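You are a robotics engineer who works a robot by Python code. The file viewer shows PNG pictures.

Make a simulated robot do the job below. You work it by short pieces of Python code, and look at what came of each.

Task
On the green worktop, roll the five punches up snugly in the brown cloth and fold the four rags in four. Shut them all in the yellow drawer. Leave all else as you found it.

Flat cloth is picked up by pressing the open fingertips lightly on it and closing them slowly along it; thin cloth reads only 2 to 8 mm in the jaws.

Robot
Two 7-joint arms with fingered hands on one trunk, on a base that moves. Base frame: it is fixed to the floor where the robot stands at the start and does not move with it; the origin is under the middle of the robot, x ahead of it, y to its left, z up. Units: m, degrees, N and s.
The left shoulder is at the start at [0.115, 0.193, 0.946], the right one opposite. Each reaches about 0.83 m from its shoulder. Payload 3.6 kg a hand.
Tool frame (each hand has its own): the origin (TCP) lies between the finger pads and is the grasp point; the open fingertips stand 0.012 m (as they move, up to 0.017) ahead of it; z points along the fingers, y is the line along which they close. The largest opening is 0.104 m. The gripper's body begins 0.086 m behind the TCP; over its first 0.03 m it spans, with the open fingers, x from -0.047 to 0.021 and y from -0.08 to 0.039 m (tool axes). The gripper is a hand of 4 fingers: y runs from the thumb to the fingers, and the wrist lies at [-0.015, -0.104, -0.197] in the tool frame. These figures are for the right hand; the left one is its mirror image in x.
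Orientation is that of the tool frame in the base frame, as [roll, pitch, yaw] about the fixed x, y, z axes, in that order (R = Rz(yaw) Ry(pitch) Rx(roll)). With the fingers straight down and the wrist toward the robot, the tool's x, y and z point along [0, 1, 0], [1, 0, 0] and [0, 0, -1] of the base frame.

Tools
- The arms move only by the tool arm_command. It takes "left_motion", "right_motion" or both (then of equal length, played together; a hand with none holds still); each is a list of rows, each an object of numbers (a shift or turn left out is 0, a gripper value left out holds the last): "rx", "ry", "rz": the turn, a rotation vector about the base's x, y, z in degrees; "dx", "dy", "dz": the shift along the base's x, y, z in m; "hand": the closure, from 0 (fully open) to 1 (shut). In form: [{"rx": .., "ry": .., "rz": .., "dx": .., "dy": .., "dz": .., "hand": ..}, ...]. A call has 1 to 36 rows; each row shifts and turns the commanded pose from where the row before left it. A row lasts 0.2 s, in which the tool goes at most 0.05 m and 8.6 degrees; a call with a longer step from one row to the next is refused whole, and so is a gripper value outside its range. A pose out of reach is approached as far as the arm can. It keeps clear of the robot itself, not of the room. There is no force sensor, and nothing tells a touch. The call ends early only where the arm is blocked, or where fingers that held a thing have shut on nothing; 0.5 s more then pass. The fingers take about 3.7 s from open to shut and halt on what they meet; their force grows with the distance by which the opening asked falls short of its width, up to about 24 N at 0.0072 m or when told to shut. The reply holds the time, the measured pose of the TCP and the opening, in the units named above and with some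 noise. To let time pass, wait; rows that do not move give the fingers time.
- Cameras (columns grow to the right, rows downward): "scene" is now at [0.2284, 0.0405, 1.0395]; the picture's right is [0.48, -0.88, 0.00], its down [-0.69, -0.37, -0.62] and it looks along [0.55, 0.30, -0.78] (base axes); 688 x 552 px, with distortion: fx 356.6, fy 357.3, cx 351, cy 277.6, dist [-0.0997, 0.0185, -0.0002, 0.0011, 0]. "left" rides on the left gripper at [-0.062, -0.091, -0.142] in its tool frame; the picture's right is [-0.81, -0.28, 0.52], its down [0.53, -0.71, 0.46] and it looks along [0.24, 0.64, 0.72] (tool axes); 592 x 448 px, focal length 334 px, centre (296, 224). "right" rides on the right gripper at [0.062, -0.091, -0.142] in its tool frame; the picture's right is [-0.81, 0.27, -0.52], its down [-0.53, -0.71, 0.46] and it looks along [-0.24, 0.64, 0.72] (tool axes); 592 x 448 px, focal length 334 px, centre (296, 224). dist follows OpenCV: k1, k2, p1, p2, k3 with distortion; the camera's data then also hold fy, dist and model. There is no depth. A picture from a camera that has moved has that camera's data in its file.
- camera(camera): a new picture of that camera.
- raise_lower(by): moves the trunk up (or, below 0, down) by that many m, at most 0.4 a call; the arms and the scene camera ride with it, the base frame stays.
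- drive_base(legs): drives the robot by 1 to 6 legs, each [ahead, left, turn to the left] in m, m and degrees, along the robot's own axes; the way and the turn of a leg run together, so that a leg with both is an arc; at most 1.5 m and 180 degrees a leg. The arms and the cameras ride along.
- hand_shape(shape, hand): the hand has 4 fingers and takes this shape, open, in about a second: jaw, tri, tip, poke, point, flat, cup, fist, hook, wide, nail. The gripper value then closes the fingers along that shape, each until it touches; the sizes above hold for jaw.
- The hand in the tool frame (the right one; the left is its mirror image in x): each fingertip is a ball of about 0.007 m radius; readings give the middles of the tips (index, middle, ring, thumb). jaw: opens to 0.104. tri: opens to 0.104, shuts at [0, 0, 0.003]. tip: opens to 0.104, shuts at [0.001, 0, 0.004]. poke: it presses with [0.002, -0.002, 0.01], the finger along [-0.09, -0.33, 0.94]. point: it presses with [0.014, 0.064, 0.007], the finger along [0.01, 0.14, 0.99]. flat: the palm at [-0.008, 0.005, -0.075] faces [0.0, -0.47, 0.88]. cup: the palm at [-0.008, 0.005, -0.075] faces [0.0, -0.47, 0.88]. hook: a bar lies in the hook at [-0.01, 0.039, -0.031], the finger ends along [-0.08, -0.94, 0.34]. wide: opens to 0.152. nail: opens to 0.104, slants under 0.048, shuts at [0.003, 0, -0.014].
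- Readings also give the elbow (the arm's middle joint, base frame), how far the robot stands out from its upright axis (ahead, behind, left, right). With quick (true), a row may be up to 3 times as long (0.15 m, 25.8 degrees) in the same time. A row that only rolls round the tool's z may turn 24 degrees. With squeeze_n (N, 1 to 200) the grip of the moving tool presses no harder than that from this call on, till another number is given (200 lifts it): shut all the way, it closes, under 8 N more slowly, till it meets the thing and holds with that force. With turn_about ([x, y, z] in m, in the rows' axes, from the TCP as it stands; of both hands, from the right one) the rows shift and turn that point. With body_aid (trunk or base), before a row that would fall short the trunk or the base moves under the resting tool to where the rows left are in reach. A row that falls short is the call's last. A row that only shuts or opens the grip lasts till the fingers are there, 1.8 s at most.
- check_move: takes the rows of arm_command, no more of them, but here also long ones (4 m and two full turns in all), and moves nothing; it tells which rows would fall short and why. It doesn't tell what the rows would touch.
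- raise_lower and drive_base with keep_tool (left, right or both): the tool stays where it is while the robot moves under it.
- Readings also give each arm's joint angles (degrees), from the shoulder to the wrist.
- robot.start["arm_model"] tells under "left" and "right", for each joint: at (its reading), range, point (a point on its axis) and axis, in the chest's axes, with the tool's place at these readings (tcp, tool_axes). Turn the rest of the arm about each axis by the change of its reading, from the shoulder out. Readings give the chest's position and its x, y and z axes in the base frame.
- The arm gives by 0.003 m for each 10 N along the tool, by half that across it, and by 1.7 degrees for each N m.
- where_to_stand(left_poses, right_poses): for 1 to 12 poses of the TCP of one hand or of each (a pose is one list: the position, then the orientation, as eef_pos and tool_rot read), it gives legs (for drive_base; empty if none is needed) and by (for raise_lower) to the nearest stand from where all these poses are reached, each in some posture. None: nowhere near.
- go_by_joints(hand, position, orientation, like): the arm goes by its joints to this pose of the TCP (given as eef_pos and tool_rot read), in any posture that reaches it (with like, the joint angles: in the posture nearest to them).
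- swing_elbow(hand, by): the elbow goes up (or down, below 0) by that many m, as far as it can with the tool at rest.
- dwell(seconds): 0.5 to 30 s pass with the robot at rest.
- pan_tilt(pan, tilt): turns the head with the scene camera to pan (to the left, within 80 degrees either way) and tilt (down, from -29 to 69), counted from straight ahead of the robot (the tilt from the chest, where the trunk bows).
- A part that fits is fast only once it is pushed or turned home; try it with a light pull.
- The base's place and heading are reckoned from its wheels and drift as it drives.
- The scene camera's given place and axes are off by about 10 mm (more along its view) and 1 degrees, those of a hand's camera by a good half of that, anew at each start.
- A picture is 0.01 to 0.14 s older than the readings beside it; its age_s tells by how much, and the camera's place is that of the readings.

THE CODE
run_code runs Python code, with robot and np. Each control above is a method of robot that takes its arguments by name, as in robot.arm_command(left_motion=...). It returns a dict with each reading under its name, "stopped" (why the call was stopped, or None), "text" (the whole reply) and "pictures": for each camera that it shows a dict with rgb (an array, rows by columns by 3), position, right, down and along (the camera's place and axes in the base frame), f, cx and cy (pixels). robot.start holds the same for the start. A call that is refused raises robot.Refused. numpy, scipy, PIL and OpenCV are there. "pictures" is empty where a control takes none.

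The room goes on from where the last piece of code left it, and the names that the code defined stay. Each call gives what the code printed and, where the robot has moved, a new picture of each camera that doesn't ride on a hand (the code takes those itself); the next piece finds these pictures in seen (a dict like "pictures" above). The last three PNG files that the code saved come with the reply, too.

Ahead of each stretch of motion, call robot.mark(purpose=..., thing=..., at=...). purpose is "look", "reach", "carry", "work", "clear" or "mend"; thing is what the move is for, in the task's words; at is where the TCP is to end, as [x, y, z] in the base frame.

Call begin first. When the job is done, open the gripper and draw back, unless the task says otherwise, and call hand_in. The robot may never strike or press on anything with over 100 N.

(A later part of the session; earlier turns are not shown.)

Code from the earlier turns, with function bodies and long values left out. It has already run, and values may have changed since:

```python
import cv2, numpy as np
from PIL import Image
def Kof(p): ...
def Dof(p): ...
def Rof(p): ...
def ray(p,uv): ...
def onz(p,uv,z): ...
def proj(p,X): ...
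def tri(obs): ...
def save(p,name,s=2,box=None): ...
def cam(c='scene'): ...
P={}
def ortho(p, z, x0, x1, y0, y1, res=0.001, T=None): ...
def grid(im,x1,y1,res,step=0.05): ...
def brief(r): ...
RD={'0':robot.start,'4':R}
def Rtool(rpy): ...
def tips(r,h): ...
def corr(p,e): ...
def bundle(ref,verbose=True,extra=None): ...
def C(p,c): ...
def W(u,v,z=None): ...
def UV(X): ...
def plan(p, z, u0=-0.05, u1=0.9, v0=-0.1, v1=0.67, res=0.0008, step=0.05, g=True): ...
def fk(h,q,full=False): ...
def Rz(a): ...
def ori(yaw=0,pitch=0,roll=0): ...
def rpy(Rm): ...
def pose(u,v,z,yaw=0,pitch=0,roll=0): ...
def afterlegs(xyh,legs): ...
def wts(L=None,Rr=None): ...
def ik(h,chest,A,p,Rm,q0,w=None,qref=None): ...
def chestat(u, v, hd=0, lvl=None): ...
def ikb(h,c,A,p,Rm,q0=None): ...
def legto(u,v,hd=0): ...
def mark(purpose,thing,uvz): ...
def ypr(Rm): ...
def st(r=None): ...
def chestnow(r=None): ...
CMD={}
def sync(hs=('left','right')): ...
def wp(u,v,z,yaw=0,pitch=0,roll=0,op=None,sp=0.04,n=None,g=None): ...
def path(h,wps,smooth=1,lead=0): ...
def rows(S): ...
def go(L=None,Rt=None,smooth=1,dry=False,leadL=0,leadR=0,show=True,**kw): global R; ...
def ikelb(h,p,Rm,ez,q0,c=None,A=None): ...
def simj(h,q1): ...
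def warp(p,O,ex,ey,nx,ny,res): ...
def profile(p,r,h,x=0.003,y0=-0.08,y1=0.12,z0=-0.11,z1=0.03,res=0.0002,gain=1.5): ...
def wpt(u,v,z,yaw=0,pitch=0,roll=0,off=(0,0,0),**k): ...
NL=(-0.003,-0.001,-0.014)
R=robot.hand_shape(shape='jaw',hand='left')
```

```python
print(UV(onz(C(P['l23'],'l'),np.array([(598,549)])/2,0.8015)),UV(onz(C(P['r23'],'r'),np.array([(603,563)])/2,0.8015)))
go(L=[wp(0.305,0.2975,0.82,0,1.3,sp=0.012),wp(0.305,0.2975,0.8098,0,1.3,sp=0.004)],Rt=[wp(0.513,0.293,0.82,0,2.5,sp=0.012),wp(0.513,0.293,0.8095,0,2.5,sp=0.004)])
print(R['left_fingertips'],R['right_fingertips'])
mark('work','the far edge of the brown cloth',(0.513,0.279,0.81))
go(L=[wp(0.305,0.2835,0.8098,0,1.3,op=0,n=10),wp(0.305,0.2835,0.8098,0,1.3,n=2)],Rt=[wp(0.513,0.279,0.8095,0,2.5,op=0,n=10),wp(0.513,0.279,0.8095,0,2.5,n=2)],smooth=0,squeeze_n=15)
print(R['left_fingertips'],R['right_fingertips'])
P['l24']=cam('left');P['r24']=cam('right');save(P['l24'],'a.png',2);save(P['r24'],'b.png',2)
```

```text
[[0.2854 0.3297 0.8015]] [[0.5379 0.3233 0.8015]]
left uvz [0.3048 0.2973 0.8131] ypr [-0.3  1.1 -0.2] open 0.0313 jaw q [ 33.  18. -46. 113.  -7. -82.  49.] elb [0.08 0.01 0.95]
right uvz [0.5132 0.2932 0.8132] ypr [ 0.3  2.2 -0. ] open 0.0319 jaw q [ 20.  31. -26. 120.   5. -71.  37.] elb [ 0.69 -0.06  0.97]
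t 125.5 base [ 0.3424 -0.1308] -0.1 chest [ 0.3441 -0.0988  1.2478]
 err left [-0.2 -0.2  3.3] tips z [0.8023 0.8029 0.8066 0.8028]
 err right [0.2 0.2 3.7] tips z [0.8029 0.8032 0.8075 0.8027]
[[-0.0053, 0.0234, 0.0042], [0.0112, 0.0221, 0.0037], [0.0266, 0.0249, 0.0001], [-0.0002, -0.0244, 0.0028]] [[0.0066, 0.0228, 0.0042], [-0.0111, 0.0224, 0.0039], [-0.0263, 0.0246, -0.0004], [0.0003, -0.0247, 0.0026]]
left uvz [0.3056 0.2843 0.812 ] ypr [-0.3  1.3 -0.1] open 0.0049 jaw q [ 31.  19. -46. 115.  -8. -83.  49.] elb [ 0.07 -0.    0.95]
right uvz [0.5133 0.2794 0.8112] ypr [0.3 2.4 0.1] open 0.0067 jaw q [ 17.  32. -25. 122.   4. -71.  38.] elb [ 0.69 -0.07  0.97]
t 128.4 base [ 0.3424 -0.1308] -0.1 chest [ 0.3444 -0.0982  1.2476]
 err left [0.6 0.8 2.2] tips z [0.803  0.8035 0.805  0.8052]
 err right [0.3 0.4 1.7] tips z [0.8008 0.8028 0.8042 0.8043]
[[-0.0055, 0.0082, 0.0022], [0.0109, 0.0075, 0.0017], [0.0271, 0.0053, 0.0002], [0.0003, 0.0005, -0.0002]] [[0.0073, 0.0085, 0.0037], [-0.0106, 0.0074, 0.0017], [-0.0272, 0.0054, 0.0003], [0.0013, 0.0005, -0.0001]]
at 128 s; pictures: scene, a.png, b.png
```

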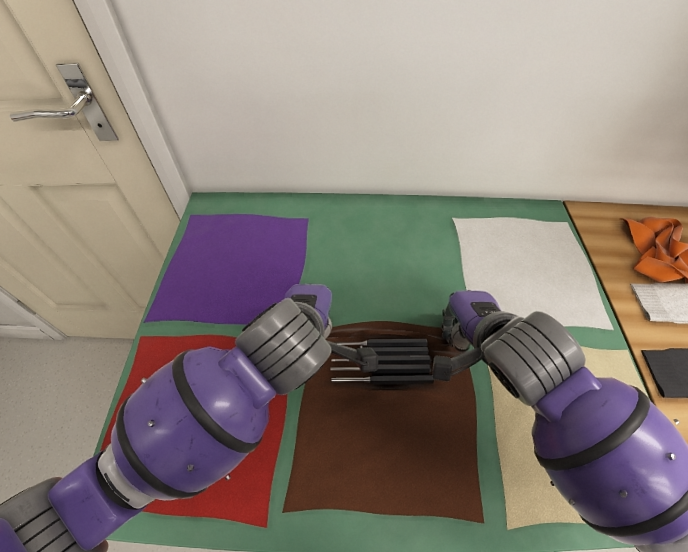

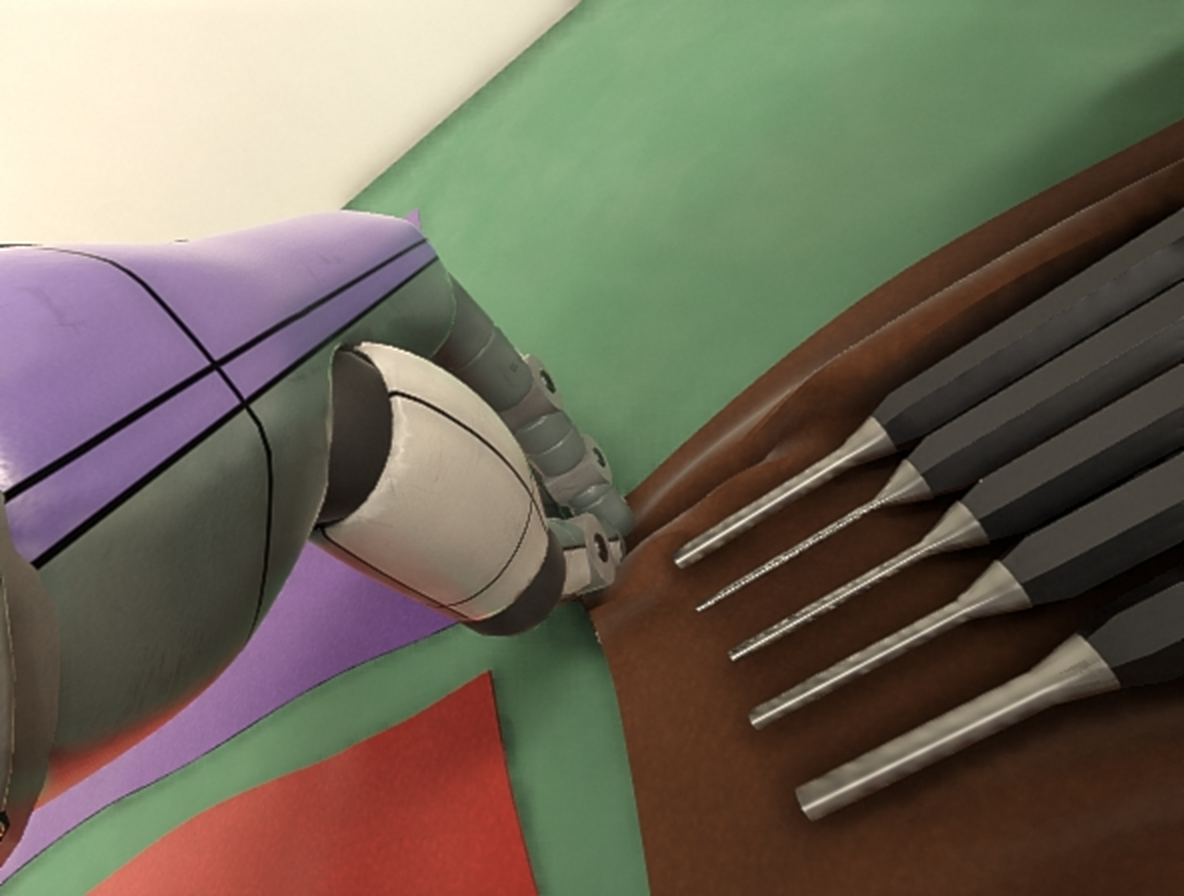

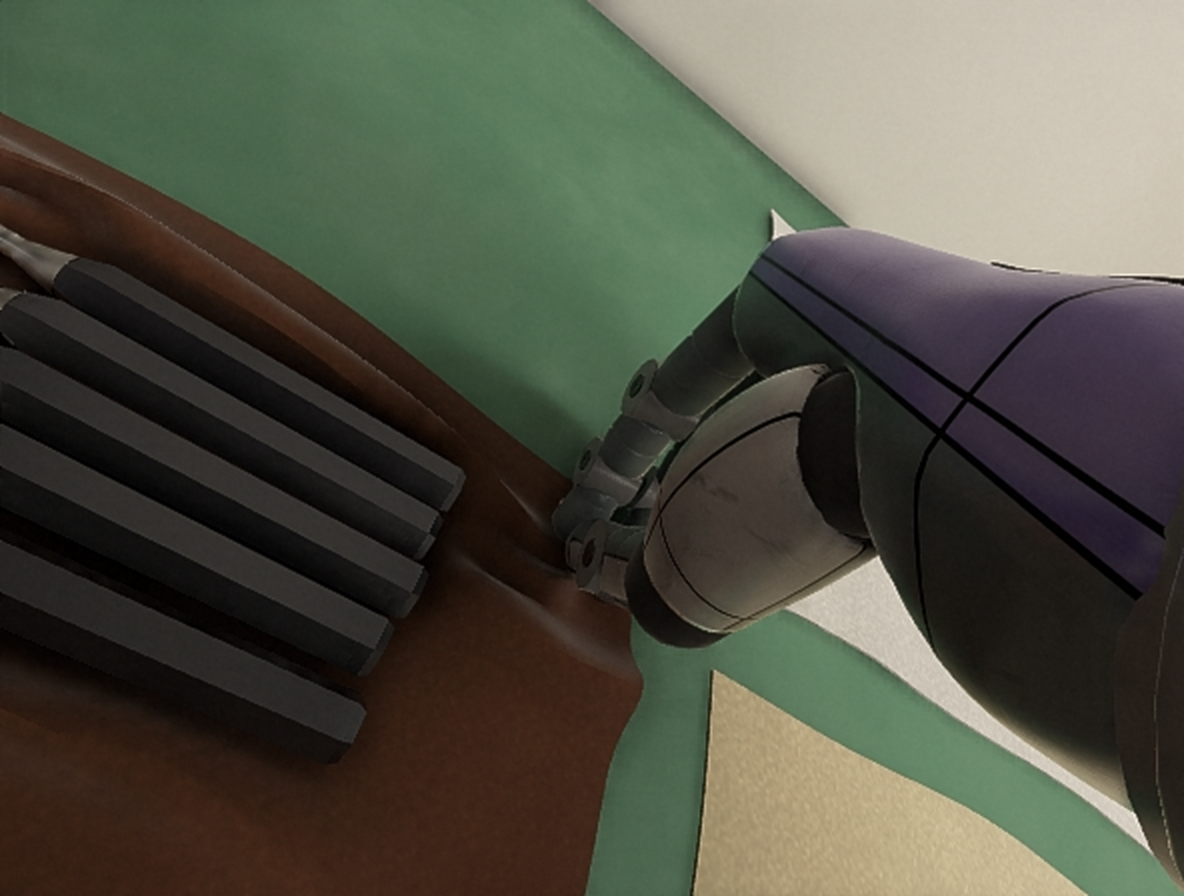

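```python
go(L=[wp(0.305,0.288,0.835,0,1.3,sp=0.006)],Rt=[wp(0.513,0.284,0.835,0,2.5,sp=0.006)])
print(R['left_fingertips'],R['right_fingertips'])
P['l25']=cam('left');P['r25']=cam('right');save(P['l25'],'a.png',2);save(P['r25'],'b.png',2);save(cam(),'c.png',4,(260,270,540,550))
```

```text
STOPPED: stopped in row 5 (left hand): the held thing left the tool; the commanded pose is now the measured one
left uvz [0.3046 0.2884 0.8353] ypr [-0.3  1.1 -0.2] open 0.0 jaw q [ 33.  19. -46. 118.  -6. -87.  48.] elb [0.07 0.01 0.95]
right uvz [0.5129 0.2847 0.8353] ypr [0.3 2.3 0.1] open 0.0046 jaw q [ 20.  32. -24. 125.   6. -75.  37.] elb [ 0.69 -0.06  0.97]
t 129.9 base [ 0.3424 -0.1308] -0.1 chest [ 0.3443 -0.0983  1.2485]
Traceback (most recent call last):
  File "code35", line 2, in <module>
    go(L=[wp(0.305,0.288,0.835,0,1.3,sp=0.006)],Rt=[wp(0.513,0.284,0.835,0,2.5,sp=0.006)])
    ~~^^^^^^^^^^^^^^^^^^^^^^^^^^^^^^^^^^^^^^^^^^^^^^^^^^^^^^^^^^^^^^^^^^^^^^^^^^^^^^^^^^^^
  File "code14", line 51, in go
    st();sync(list(S));raise RuntimeError('stopped: '+str(R['stopped']))
                       ^^^^^^^^^^^^^^^^^^^^^^^^^^^^^^^^^^^^^^^^^^^^^^^^^
RuntimeError: stopped: stopped in row 5 (left hand): the held thing left the tool; the commanded pose is now the measured one
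at 130 s; pictures: scene
```

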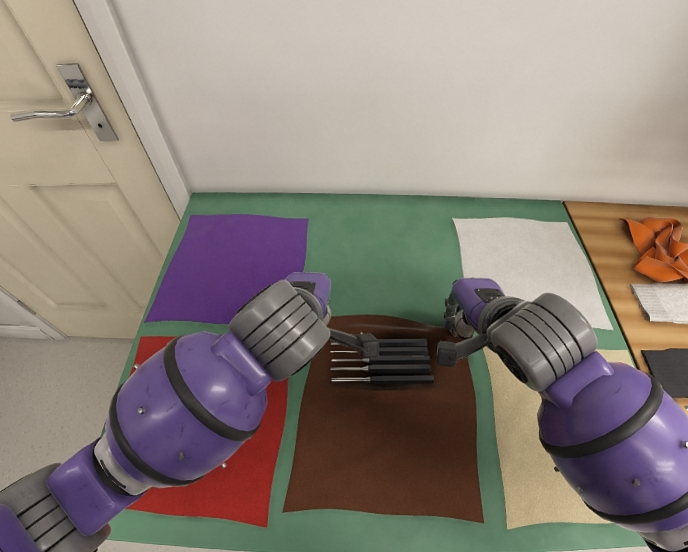

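```python
print(R['left_fingertips'],R['right_fingertips'])
P['l25']=cam('left');P['r25']=cam('right');save(P['l25'],'a.png',2);save(P['r25'],'b.png',2);save(cam(),'c.png',4,(260,270,540,550))
```

```text
[[-0.0062, 0.0048, 0.0037], [0.0115, 0.0053, 0.0035], [0.0268, 0.0042, 0.0008], [0.0003, -0.0018, 0.0013]] [[0.0073, 0.0085, 0.0037], [-0.0116, 0.0065, 0.0031], [-0.0269, 0.003, -0.0004], [0.0013, 0.0005, -0.0001]]
at 130 s; pictures: a.png, b.png, c.png
```

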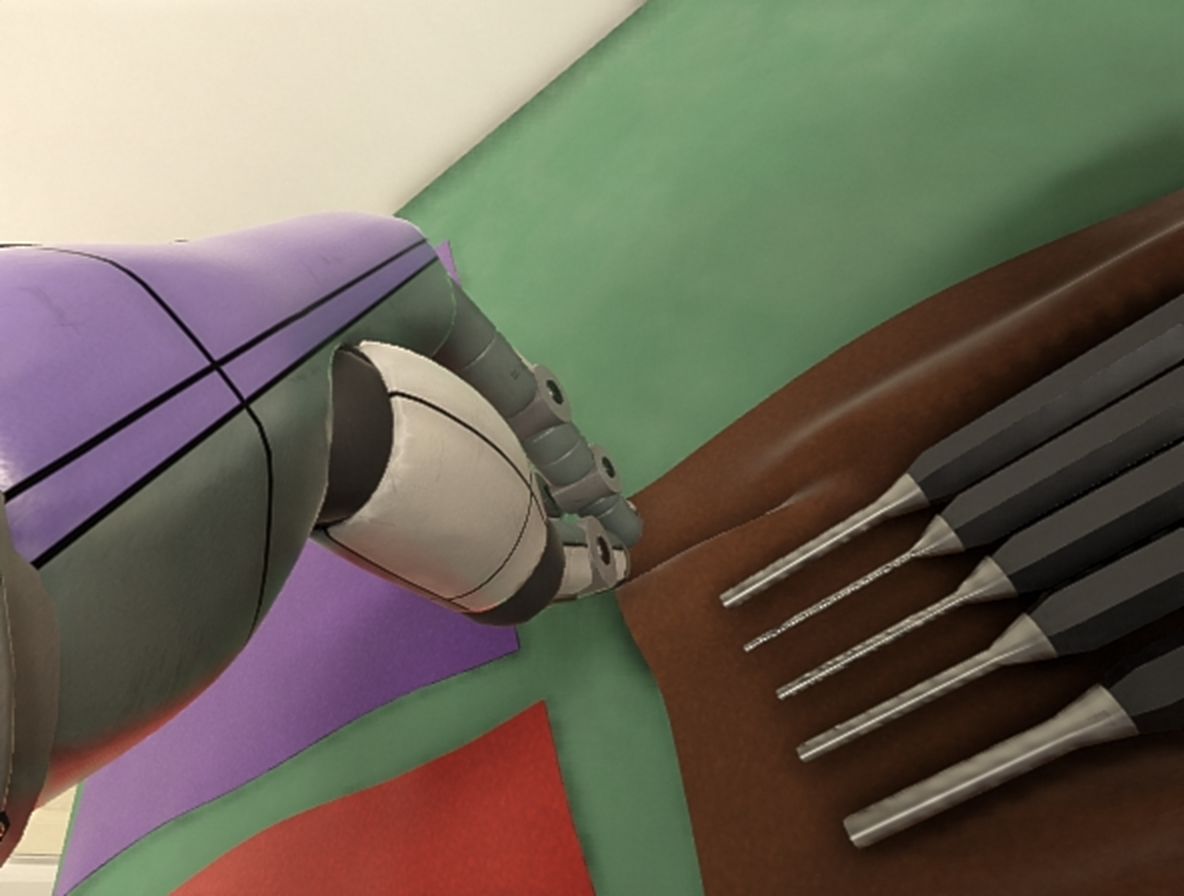

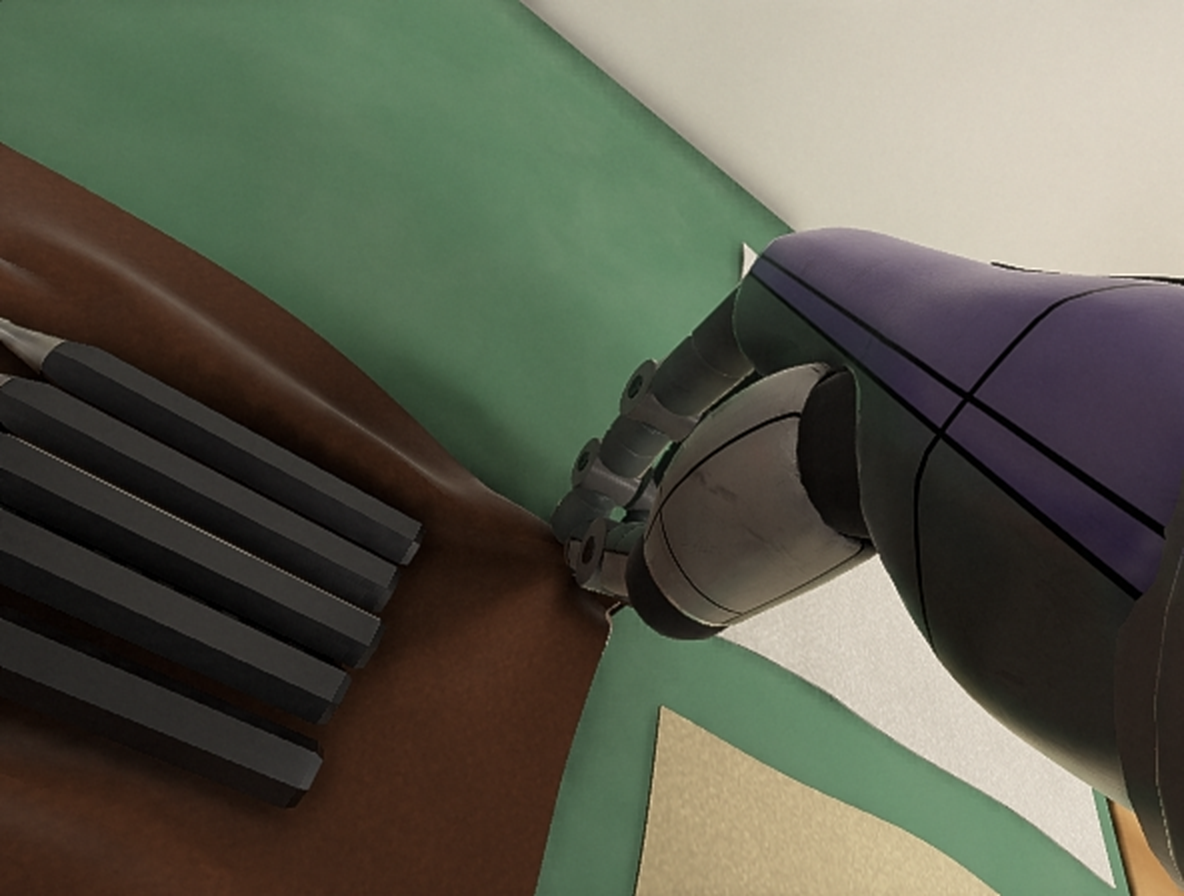

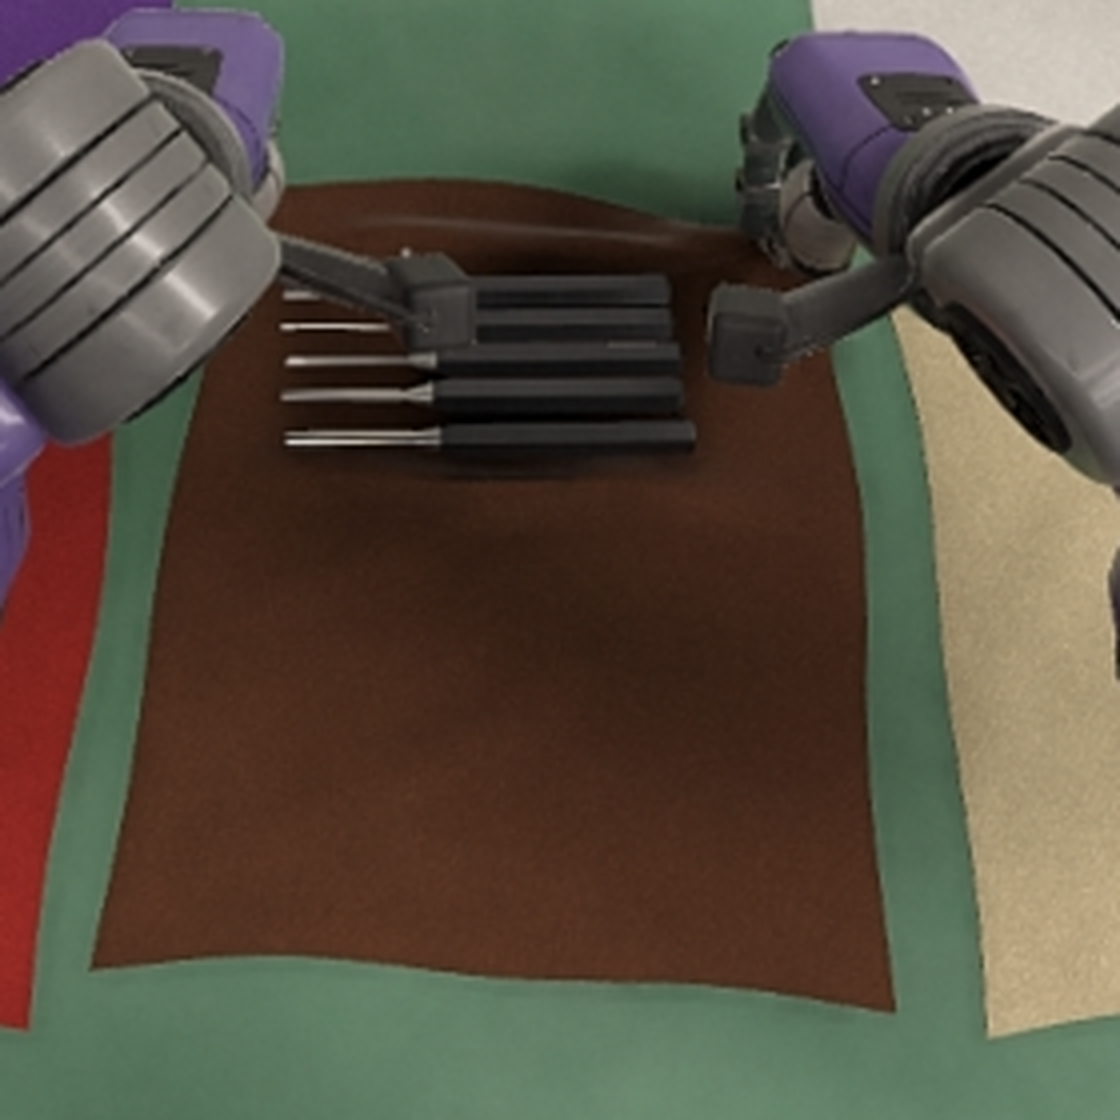

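```python
mark('mend','the far left corner of the brown cloth',(0.305,0.29,0.81))
CMD['left'][2]=1.0;CMD['right'][2]=1.0
go(L=[wp(0.305,0.289,0.832,0,1.3,op=0.046,n=8)])
print(R['left_fingertips'])
P['l26']=cam('left');save(P['l26'],'a.png',2)
Image.fromarray(plan(C(P['l26'],'l'),0.8025,0.24,0.44,0.2,0.36,res=0.00025,step=0.01)).save('b.png')
```

```text
left uvz [0.3043 0.2895 0.8323] ypr [-0.3  1.1 -0.3] open 0.0447 jaw q [ 33.  19. -46. 117.  -6. -86.  48.] elb [0.07 0.01 0.95]
right uvz [0.513  0.2847 0.835 ] ypr [0.3 2.2 0.1] open 0.0046 jaw q [ 20.  32. -24. 125.   6. -75.  37.] elb [ 0.69 -0.06  0.97]
t 132.0 base [ 0.3424 -0.1308] -0.1 chest [ 0.3442 -0.0982  1.2485]
 err left [-0.7  0.5  0.3] tips z [0.8224 0.8212 0.8258 0.8209]
[[-0.0061, 0.0293, 0.0034], [0.0114, 0.0304, 0.0047], [0.0267, 0.0298, 0.0002], [-0.0006, -0.0306, 0.0038]]
at 132 s; pictures: scene, a.png, b.png
```

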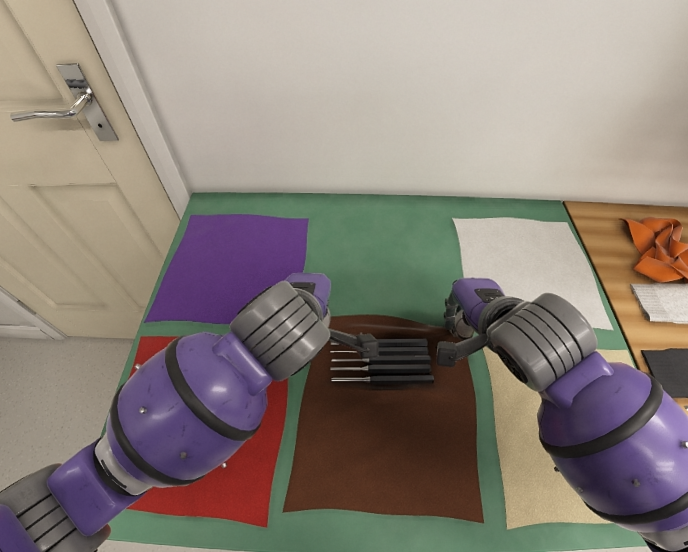

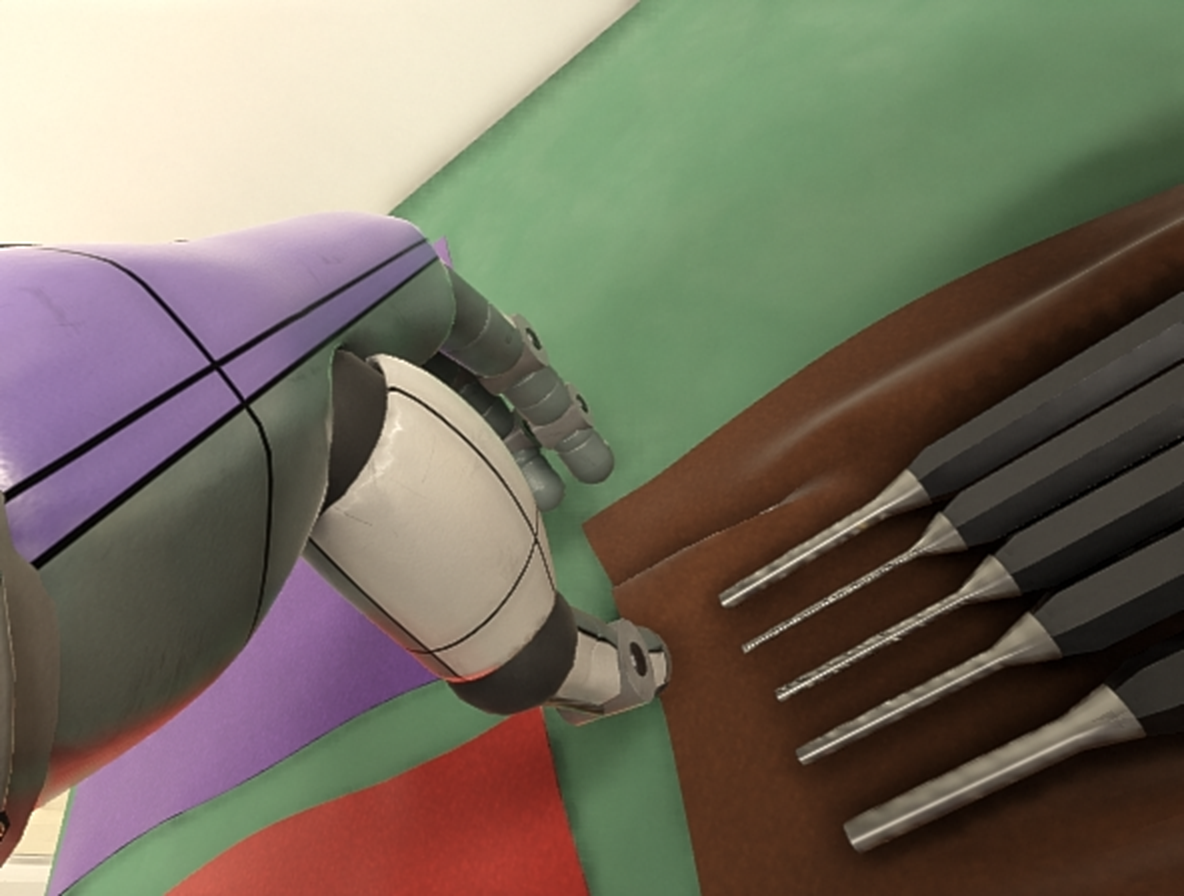

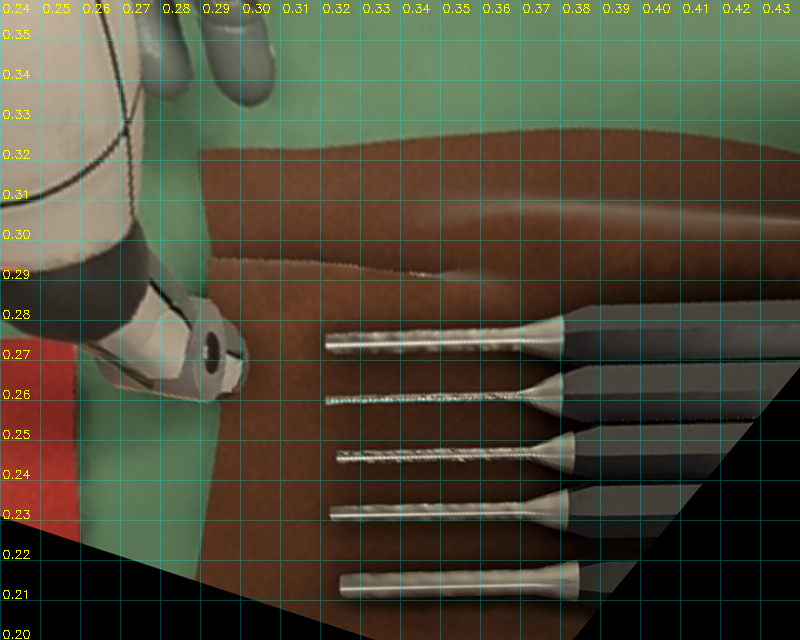

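```python
go(L=[wp(0.308,0.287,0.818,0,0.5,sp=0.008),wp(0.308,0.287,0.8112,0,0.5,sp=0.003)])
go(L=[wp(0.308,0.267,0.8108,0,0.5,op=0,n=13),wp(0.308,0.267,0.8108,0,0.5,n=2)],smooth=0,squeeze_n=20)
print(R['left_fingertips'])
save(cam('left'),'a.png',2)
go(L=[wp(0.306,0.278,0.833,0,0.5,sp=0.005)])
print(R['left_fingertips'])
P['l27']=cam('left');save(P['l27'],'b.png',2)
```

```text
left uvz [0.3082 0.2872 0.8126] ypr [ 0.2  0.7 -0.2] open 0.0452 jaw q [ 32.  18. -47. 114.  -8. -84.  50.] elb [0.08 0.   0.95]
right uvz [0.5128 0.2846 0.8352] ypr [0.3 2.3 0.1] open 0.0046 jaw q [ 20.  32. -24. 125.   6. -75.  37.] elb [ 0.69 -0.06  0.97]
t 133.2 base [ 0.3424 -0.1308] -0.1 chest [ 0.3442 -0.0984  1.2486]
 err left [0.2 0.2 1.4] tips z [0.8025 0.8013 0.8059 0.8014]
left uvz [0.3074 0.2673 0.8124] ypr [ 0.2  0.7 -0.2] open 0.0061 jaw q [ 29.  19. -47. 117. -10. -85.  50.] elb [ 0.07 -0.01  0.94]
right uvz [0.5128 0.2846 0.835 ] ypr [0.3 2.2 0.1] open 0.0046 jaw q [ 20.  32. -24. 125.   6. -75.  37.] elb [ 0.69 -0.06  0.97]
t 136.7 base [ 0.3424 -0.1308] -0.1 chest [ 0.3442 -0.0983  1.2485]
 err left [-0.6  0.3  1.6] tips z [0.8011 0.8035 0.8057 0.805 ]
[[-0.006, 0.0106, 0.0044], [0.0111, 0.0075, 0.002], [0.0271, 0.0069, -0.0001], [-0.0012, -0.0007, 0.0004]]
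left uvz [0.3053 0.2778 0.8328] ypr [ 0.2  0.6 -0.3] open 0.0049 jaw q [ 32.  18. -46. 119.  -8. -88.  48.] elb [ 0.07 -0.    0.95]
right uvz [0.513  0.2847 0.835 ] ypr [0.3 2.2 0.1] open 0.0046 jaw q [ 20.  32. -24. 125.   6. -75.  37.] elb [ 0.69 -0.06  0.97]
t 138.2 base [ 0.3424 -0.1308] -0.1 chest [ 0.3443 -0.0982  1.2485]
 err left [-0.7 -0.2 -0.2] tips z [0.8221 0.8239 0.826  0.8257]
[[-0.0081, 0.0114, 0.0038], [0.0104, 0.0056, 0.002], [0.0268, 0.0054, 0.0], [-0.0032, -0.0003, 0.0001]]
at 138 s; pictures: scene, a.png, b.png
```

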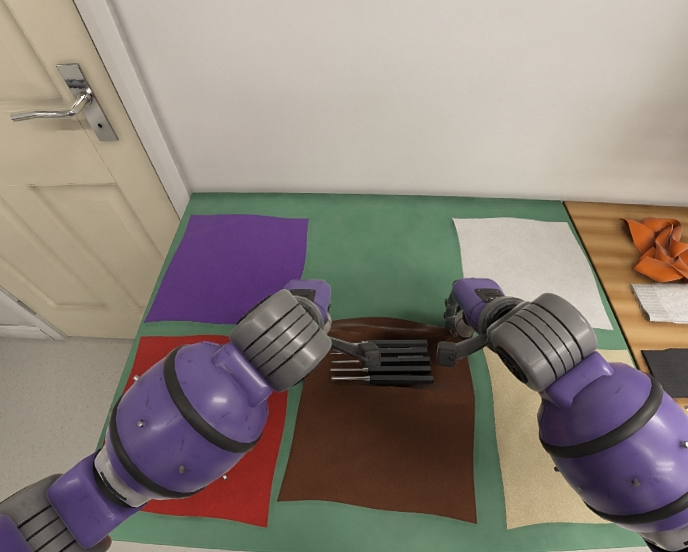

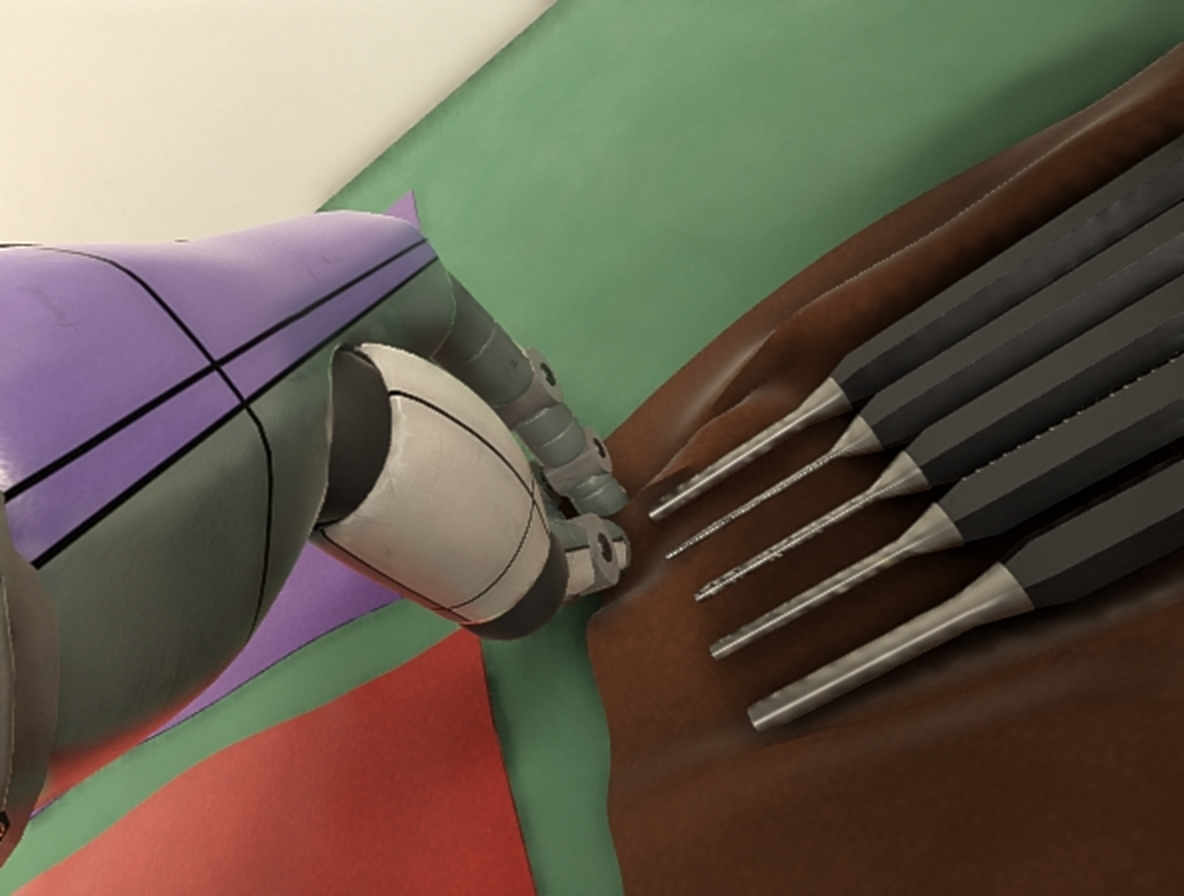

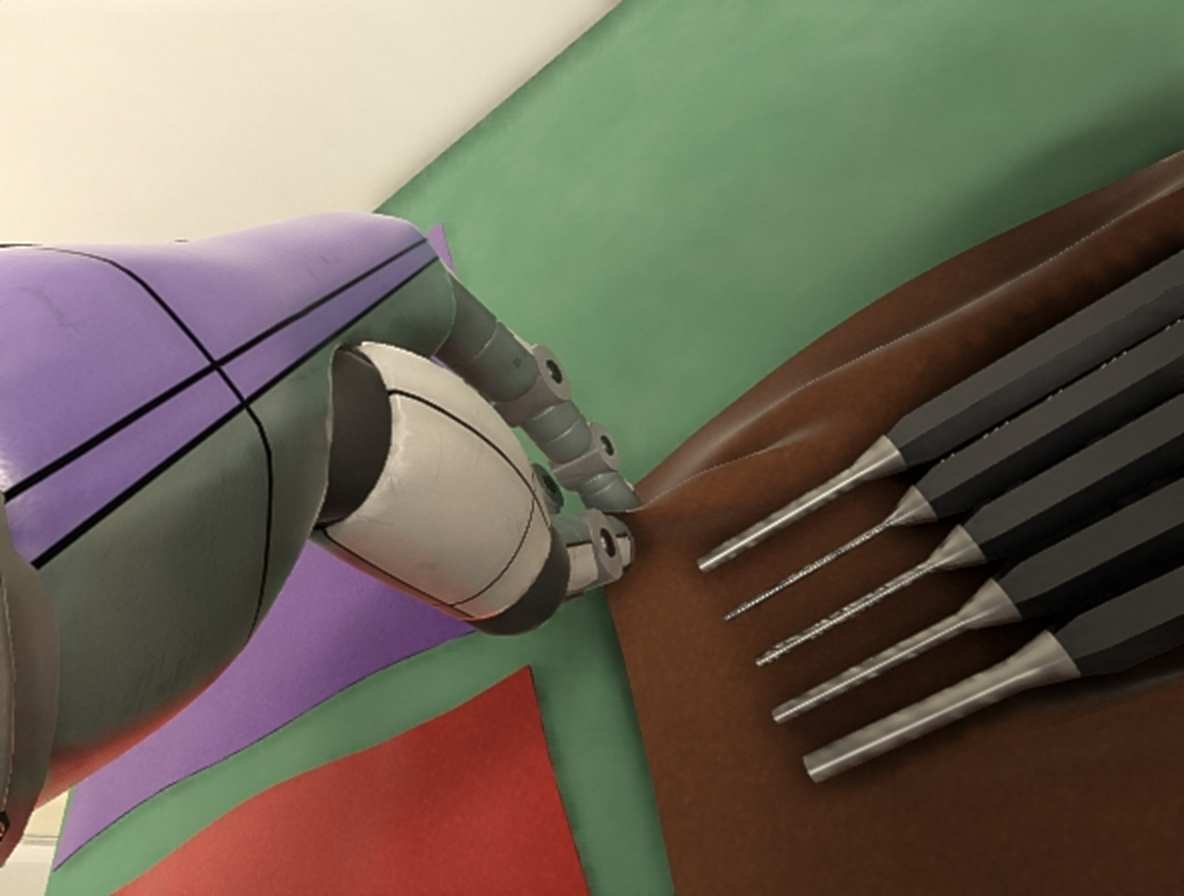

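```python
mark('work','the brown cloth, over the punches',(0.515,0.215,0.84))
go(L=[wp(0.303,0.265,0.843,0,0.5,sp=0.005),wp(0.302,0.215,0.842,0,0.5,sp=0.005)],Rt=[wp(0.515,0.268,0.843,0,0.5,n=4),wp(0.516,0.215,0.842,0,0.5,n=11)])
def looks(tag=None,box=(260,270,540,550),s=4):
    global PS,PL,PR
    PS,PL,PR=cam(),cam('left'),cam('right')
    if tag: P['s'+tag],P['l'+tag],P['r'+tag]=PS,PL,PR;RD[tag]=R
    br=lambda p:(255*(p['rgb']/255.)**0.7).astype(np.uint8)
    save(br(PL),'a.png',2);save(br(PR),'b.png',2);save(br(PS),'c.png',s,box)
looks('28')
```

```text
left uvz [0.3013 0.2155 0.8421] ypr [ 0.2  0.6 -0.3] open 0.0041 jaw q [ 24.  22. -50. 130. -13. -92.  51.] elb [ 0.06 -0.04  0.94]
right uvz [0.5167 0.2149 0.8419] ypr [-0.   0.5  0.1] open 0.0043 jaw q [  8.  36. -22. 137.   3. -78.  40.] elb [ 0.71 -0.11  0.98]
t 141.7 base [ 0.3424 -0.1308] -0.1 chest [ 0.3442 -0.0981  1.2484]
 err left [-0.7  0.5  0.1] tips z [0.8314 0.8332 0.8353 0.8357]
 err right [ 0.7 -0.1 -0.1] tips z [0.8313 0.8319 0.8354 0.8358]
at 143 s; pictures: scene, a.png, b.png, c.png
```

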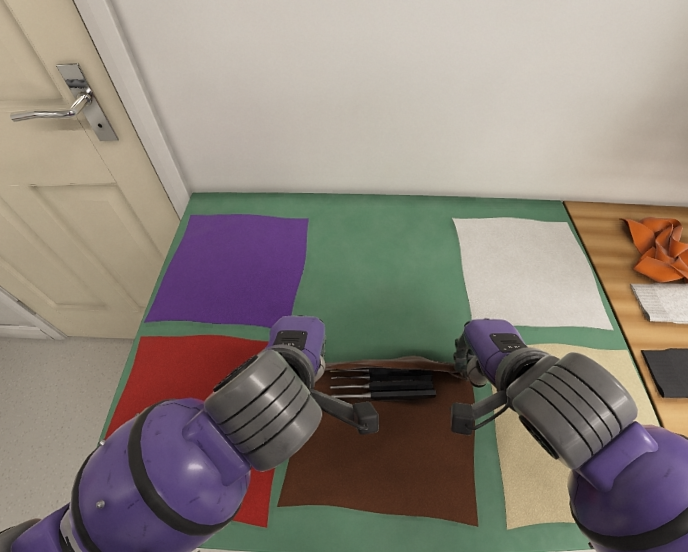

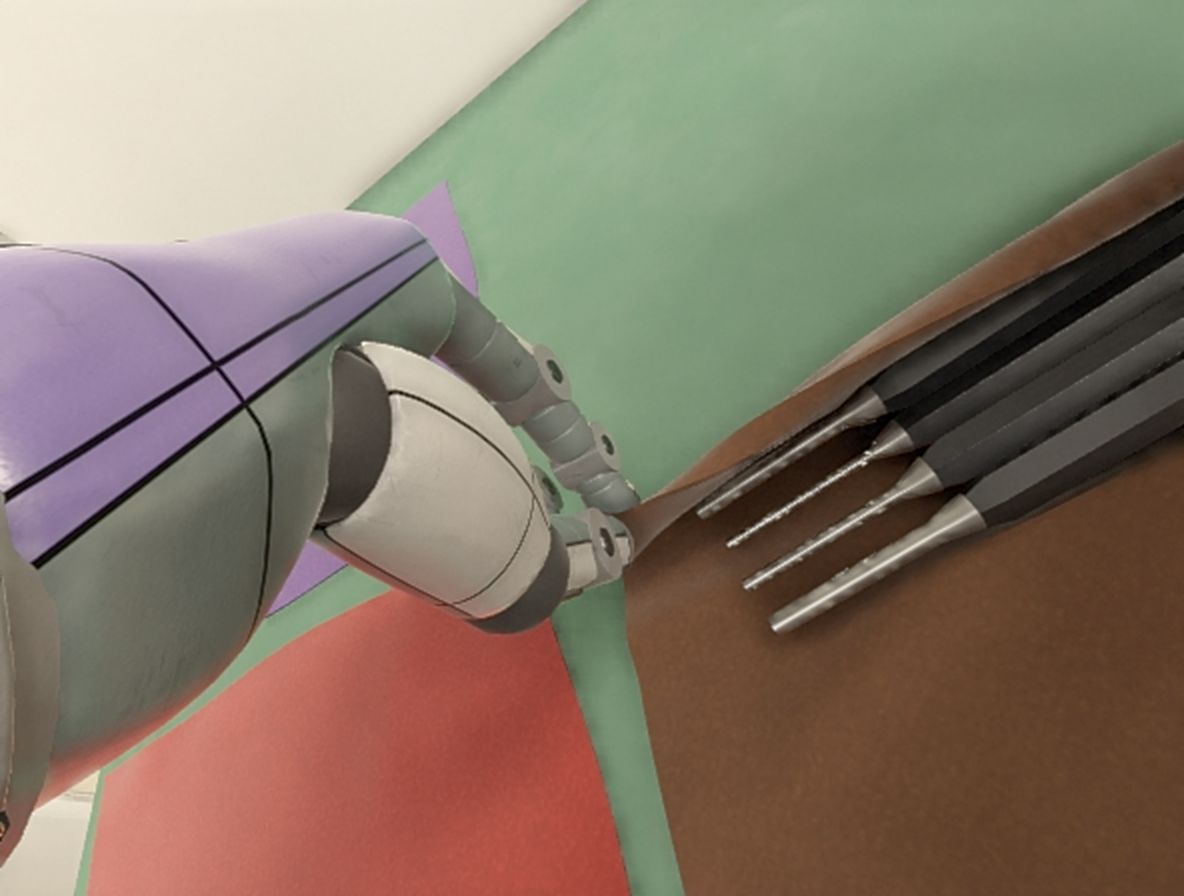

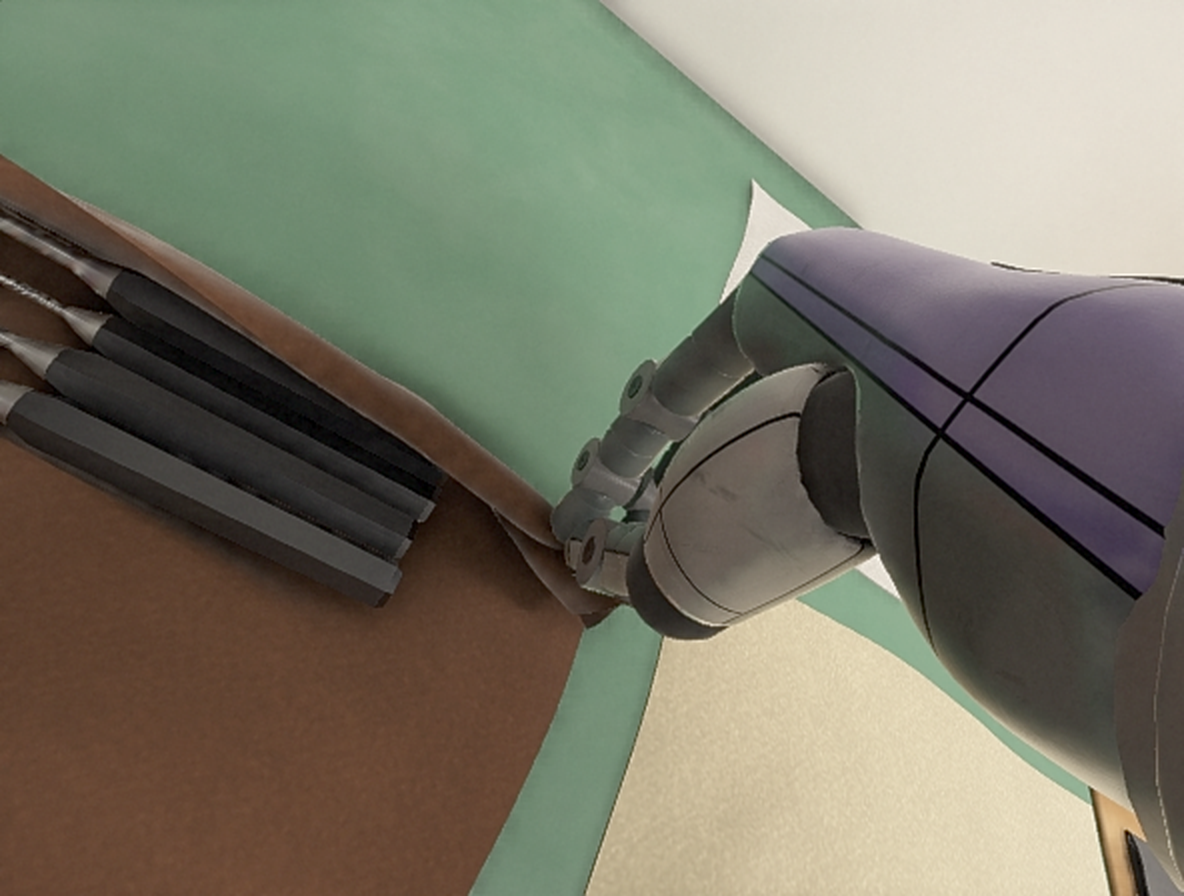

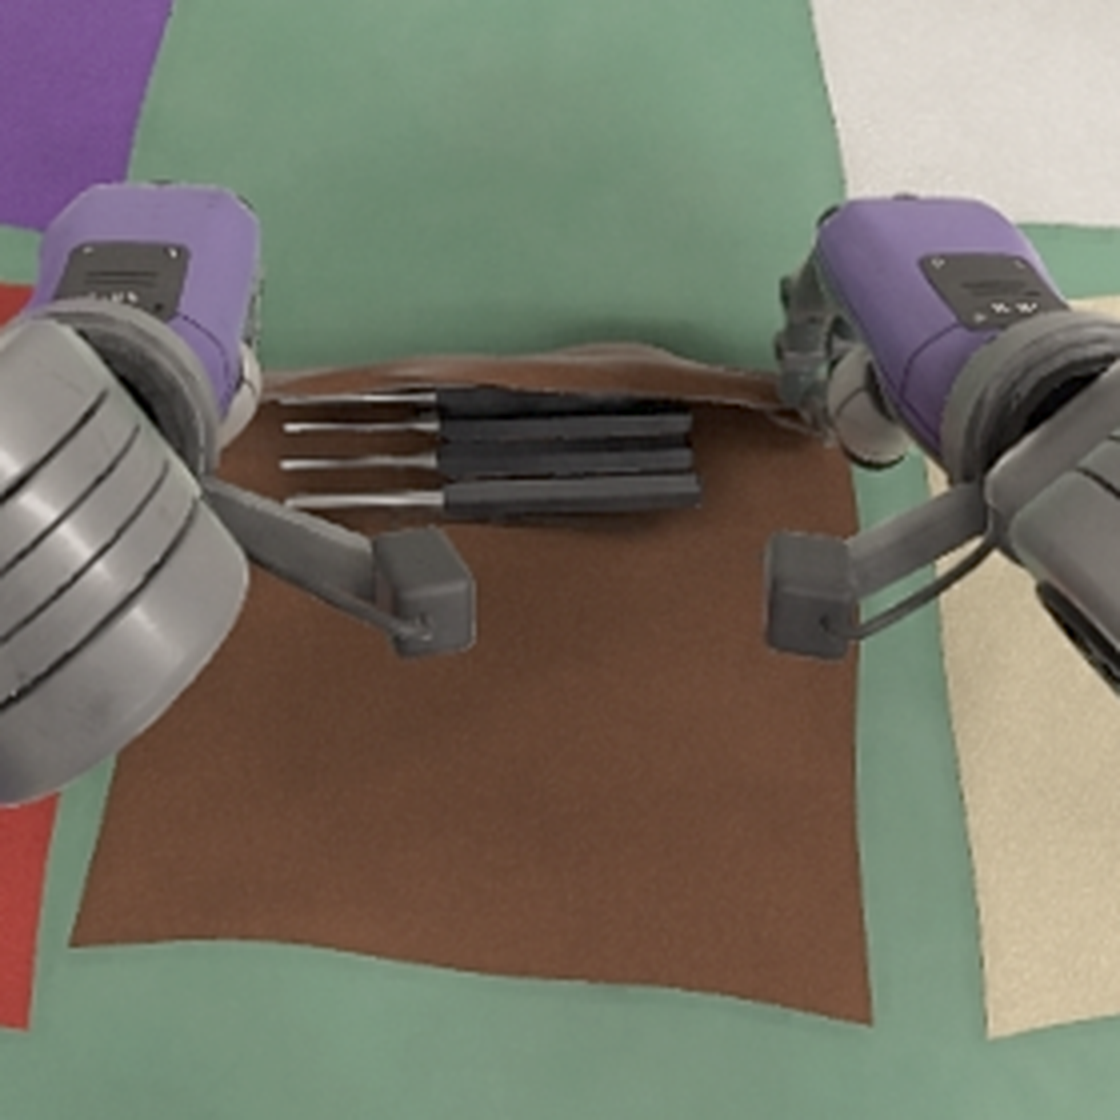

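```python
cS,cL,cR=C(PS,'s'),C(PL,'l'),C(PR,'r')
def S4(x,y,box=(260,270),s=4): return (box[0]+x/s,box[1]+y/s)
for nm,a,b in (('D tip',(702,514),S4(281,402)),('tip2',(731,544),S4(284,427)),('tip3',(747,586),S4(281,464)),('tip4',(776,626),S4(286,504)),('E neck',(972,513),S4(442,498))):
    X,e=tri([(cL,np.array(a)/2),(cS,b)]);print(nm,UV(X),e)
for nm,a,b in (('D neck',(877,402),(112,285)),('neck2',(903,437),(102,330)),('neck3',(932,473),(52,363)),('E neck',(975,512),(15,405))):
    X,e=tri([(cL,np.array(a)/2),(cR,np.array(b)/2)]);print(nm,UV(X),e)
X,e=tri([(cR,np.array((393,590))/2),(cS,S4(698,492))]);print('E butt',UV(X),e)
print(UV(onz(cS,[S4(70,946),S4(873,1026),S4(480,972)],0.802)))
br=lambda p:(255*(p['rgb']/255.)**0.55).astype(np.uint8)
save(br(PL),'a.png',4.5,(292,50,592,330));save(br(PR),'b.png',4,(0,60,340,330));save(br(PS),'c.png',8,(315,335,485,415))
```

```text
D tip [0.3245 0.2227 0.8188] [array([-0.3,  0.5]), array([ 0.2, -0.1])]
tip2 [0.325  0.2195 0.8012] [array([-0.3,  0.5]), array([ 0.2, -0.1])]
tip3 [0.3244 0.2045 0.8034] [array([-0.,  0.]), array([ 0., -0.])]
tip4 [0.3272 0.1887 0.8071] [array([-0.1,  0.5]), array([ 0.1, -0.1])]
E neck [0.3836 0.1929 0.8027] [array([-0.4, -0.1]), array([0.1, 0.1])]
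D neck [0.3801 0.2231 0.8221] [array([-0.2, -0.3]), array([-0.3,  0.4])]
neck2 [0.3814 0.2176 0.8097] [array([-0.5, -0.7]), array([-0.6,  0.8])]
neck3 [0.381  0.2027 0.8121] [array([0.1, 0.2]), array([ 0.1, -0.1])]
E neck [0.383  0.1891 0.812 ] [array([-0.4, -0.6]), array([-0.5,  0.6])]
E butt [0.4778 0.1962 0.8034] [array([-0.9,  0.4]), array([ 0.2, -0.3])]
[[0.2642 0.0461 0.802 ]
 [0.5153 0.0255 0.802 ]
 [0.3932 0.0416 0.802 ]]
at 143 s; pictures: a.png, b.png, c.png
```

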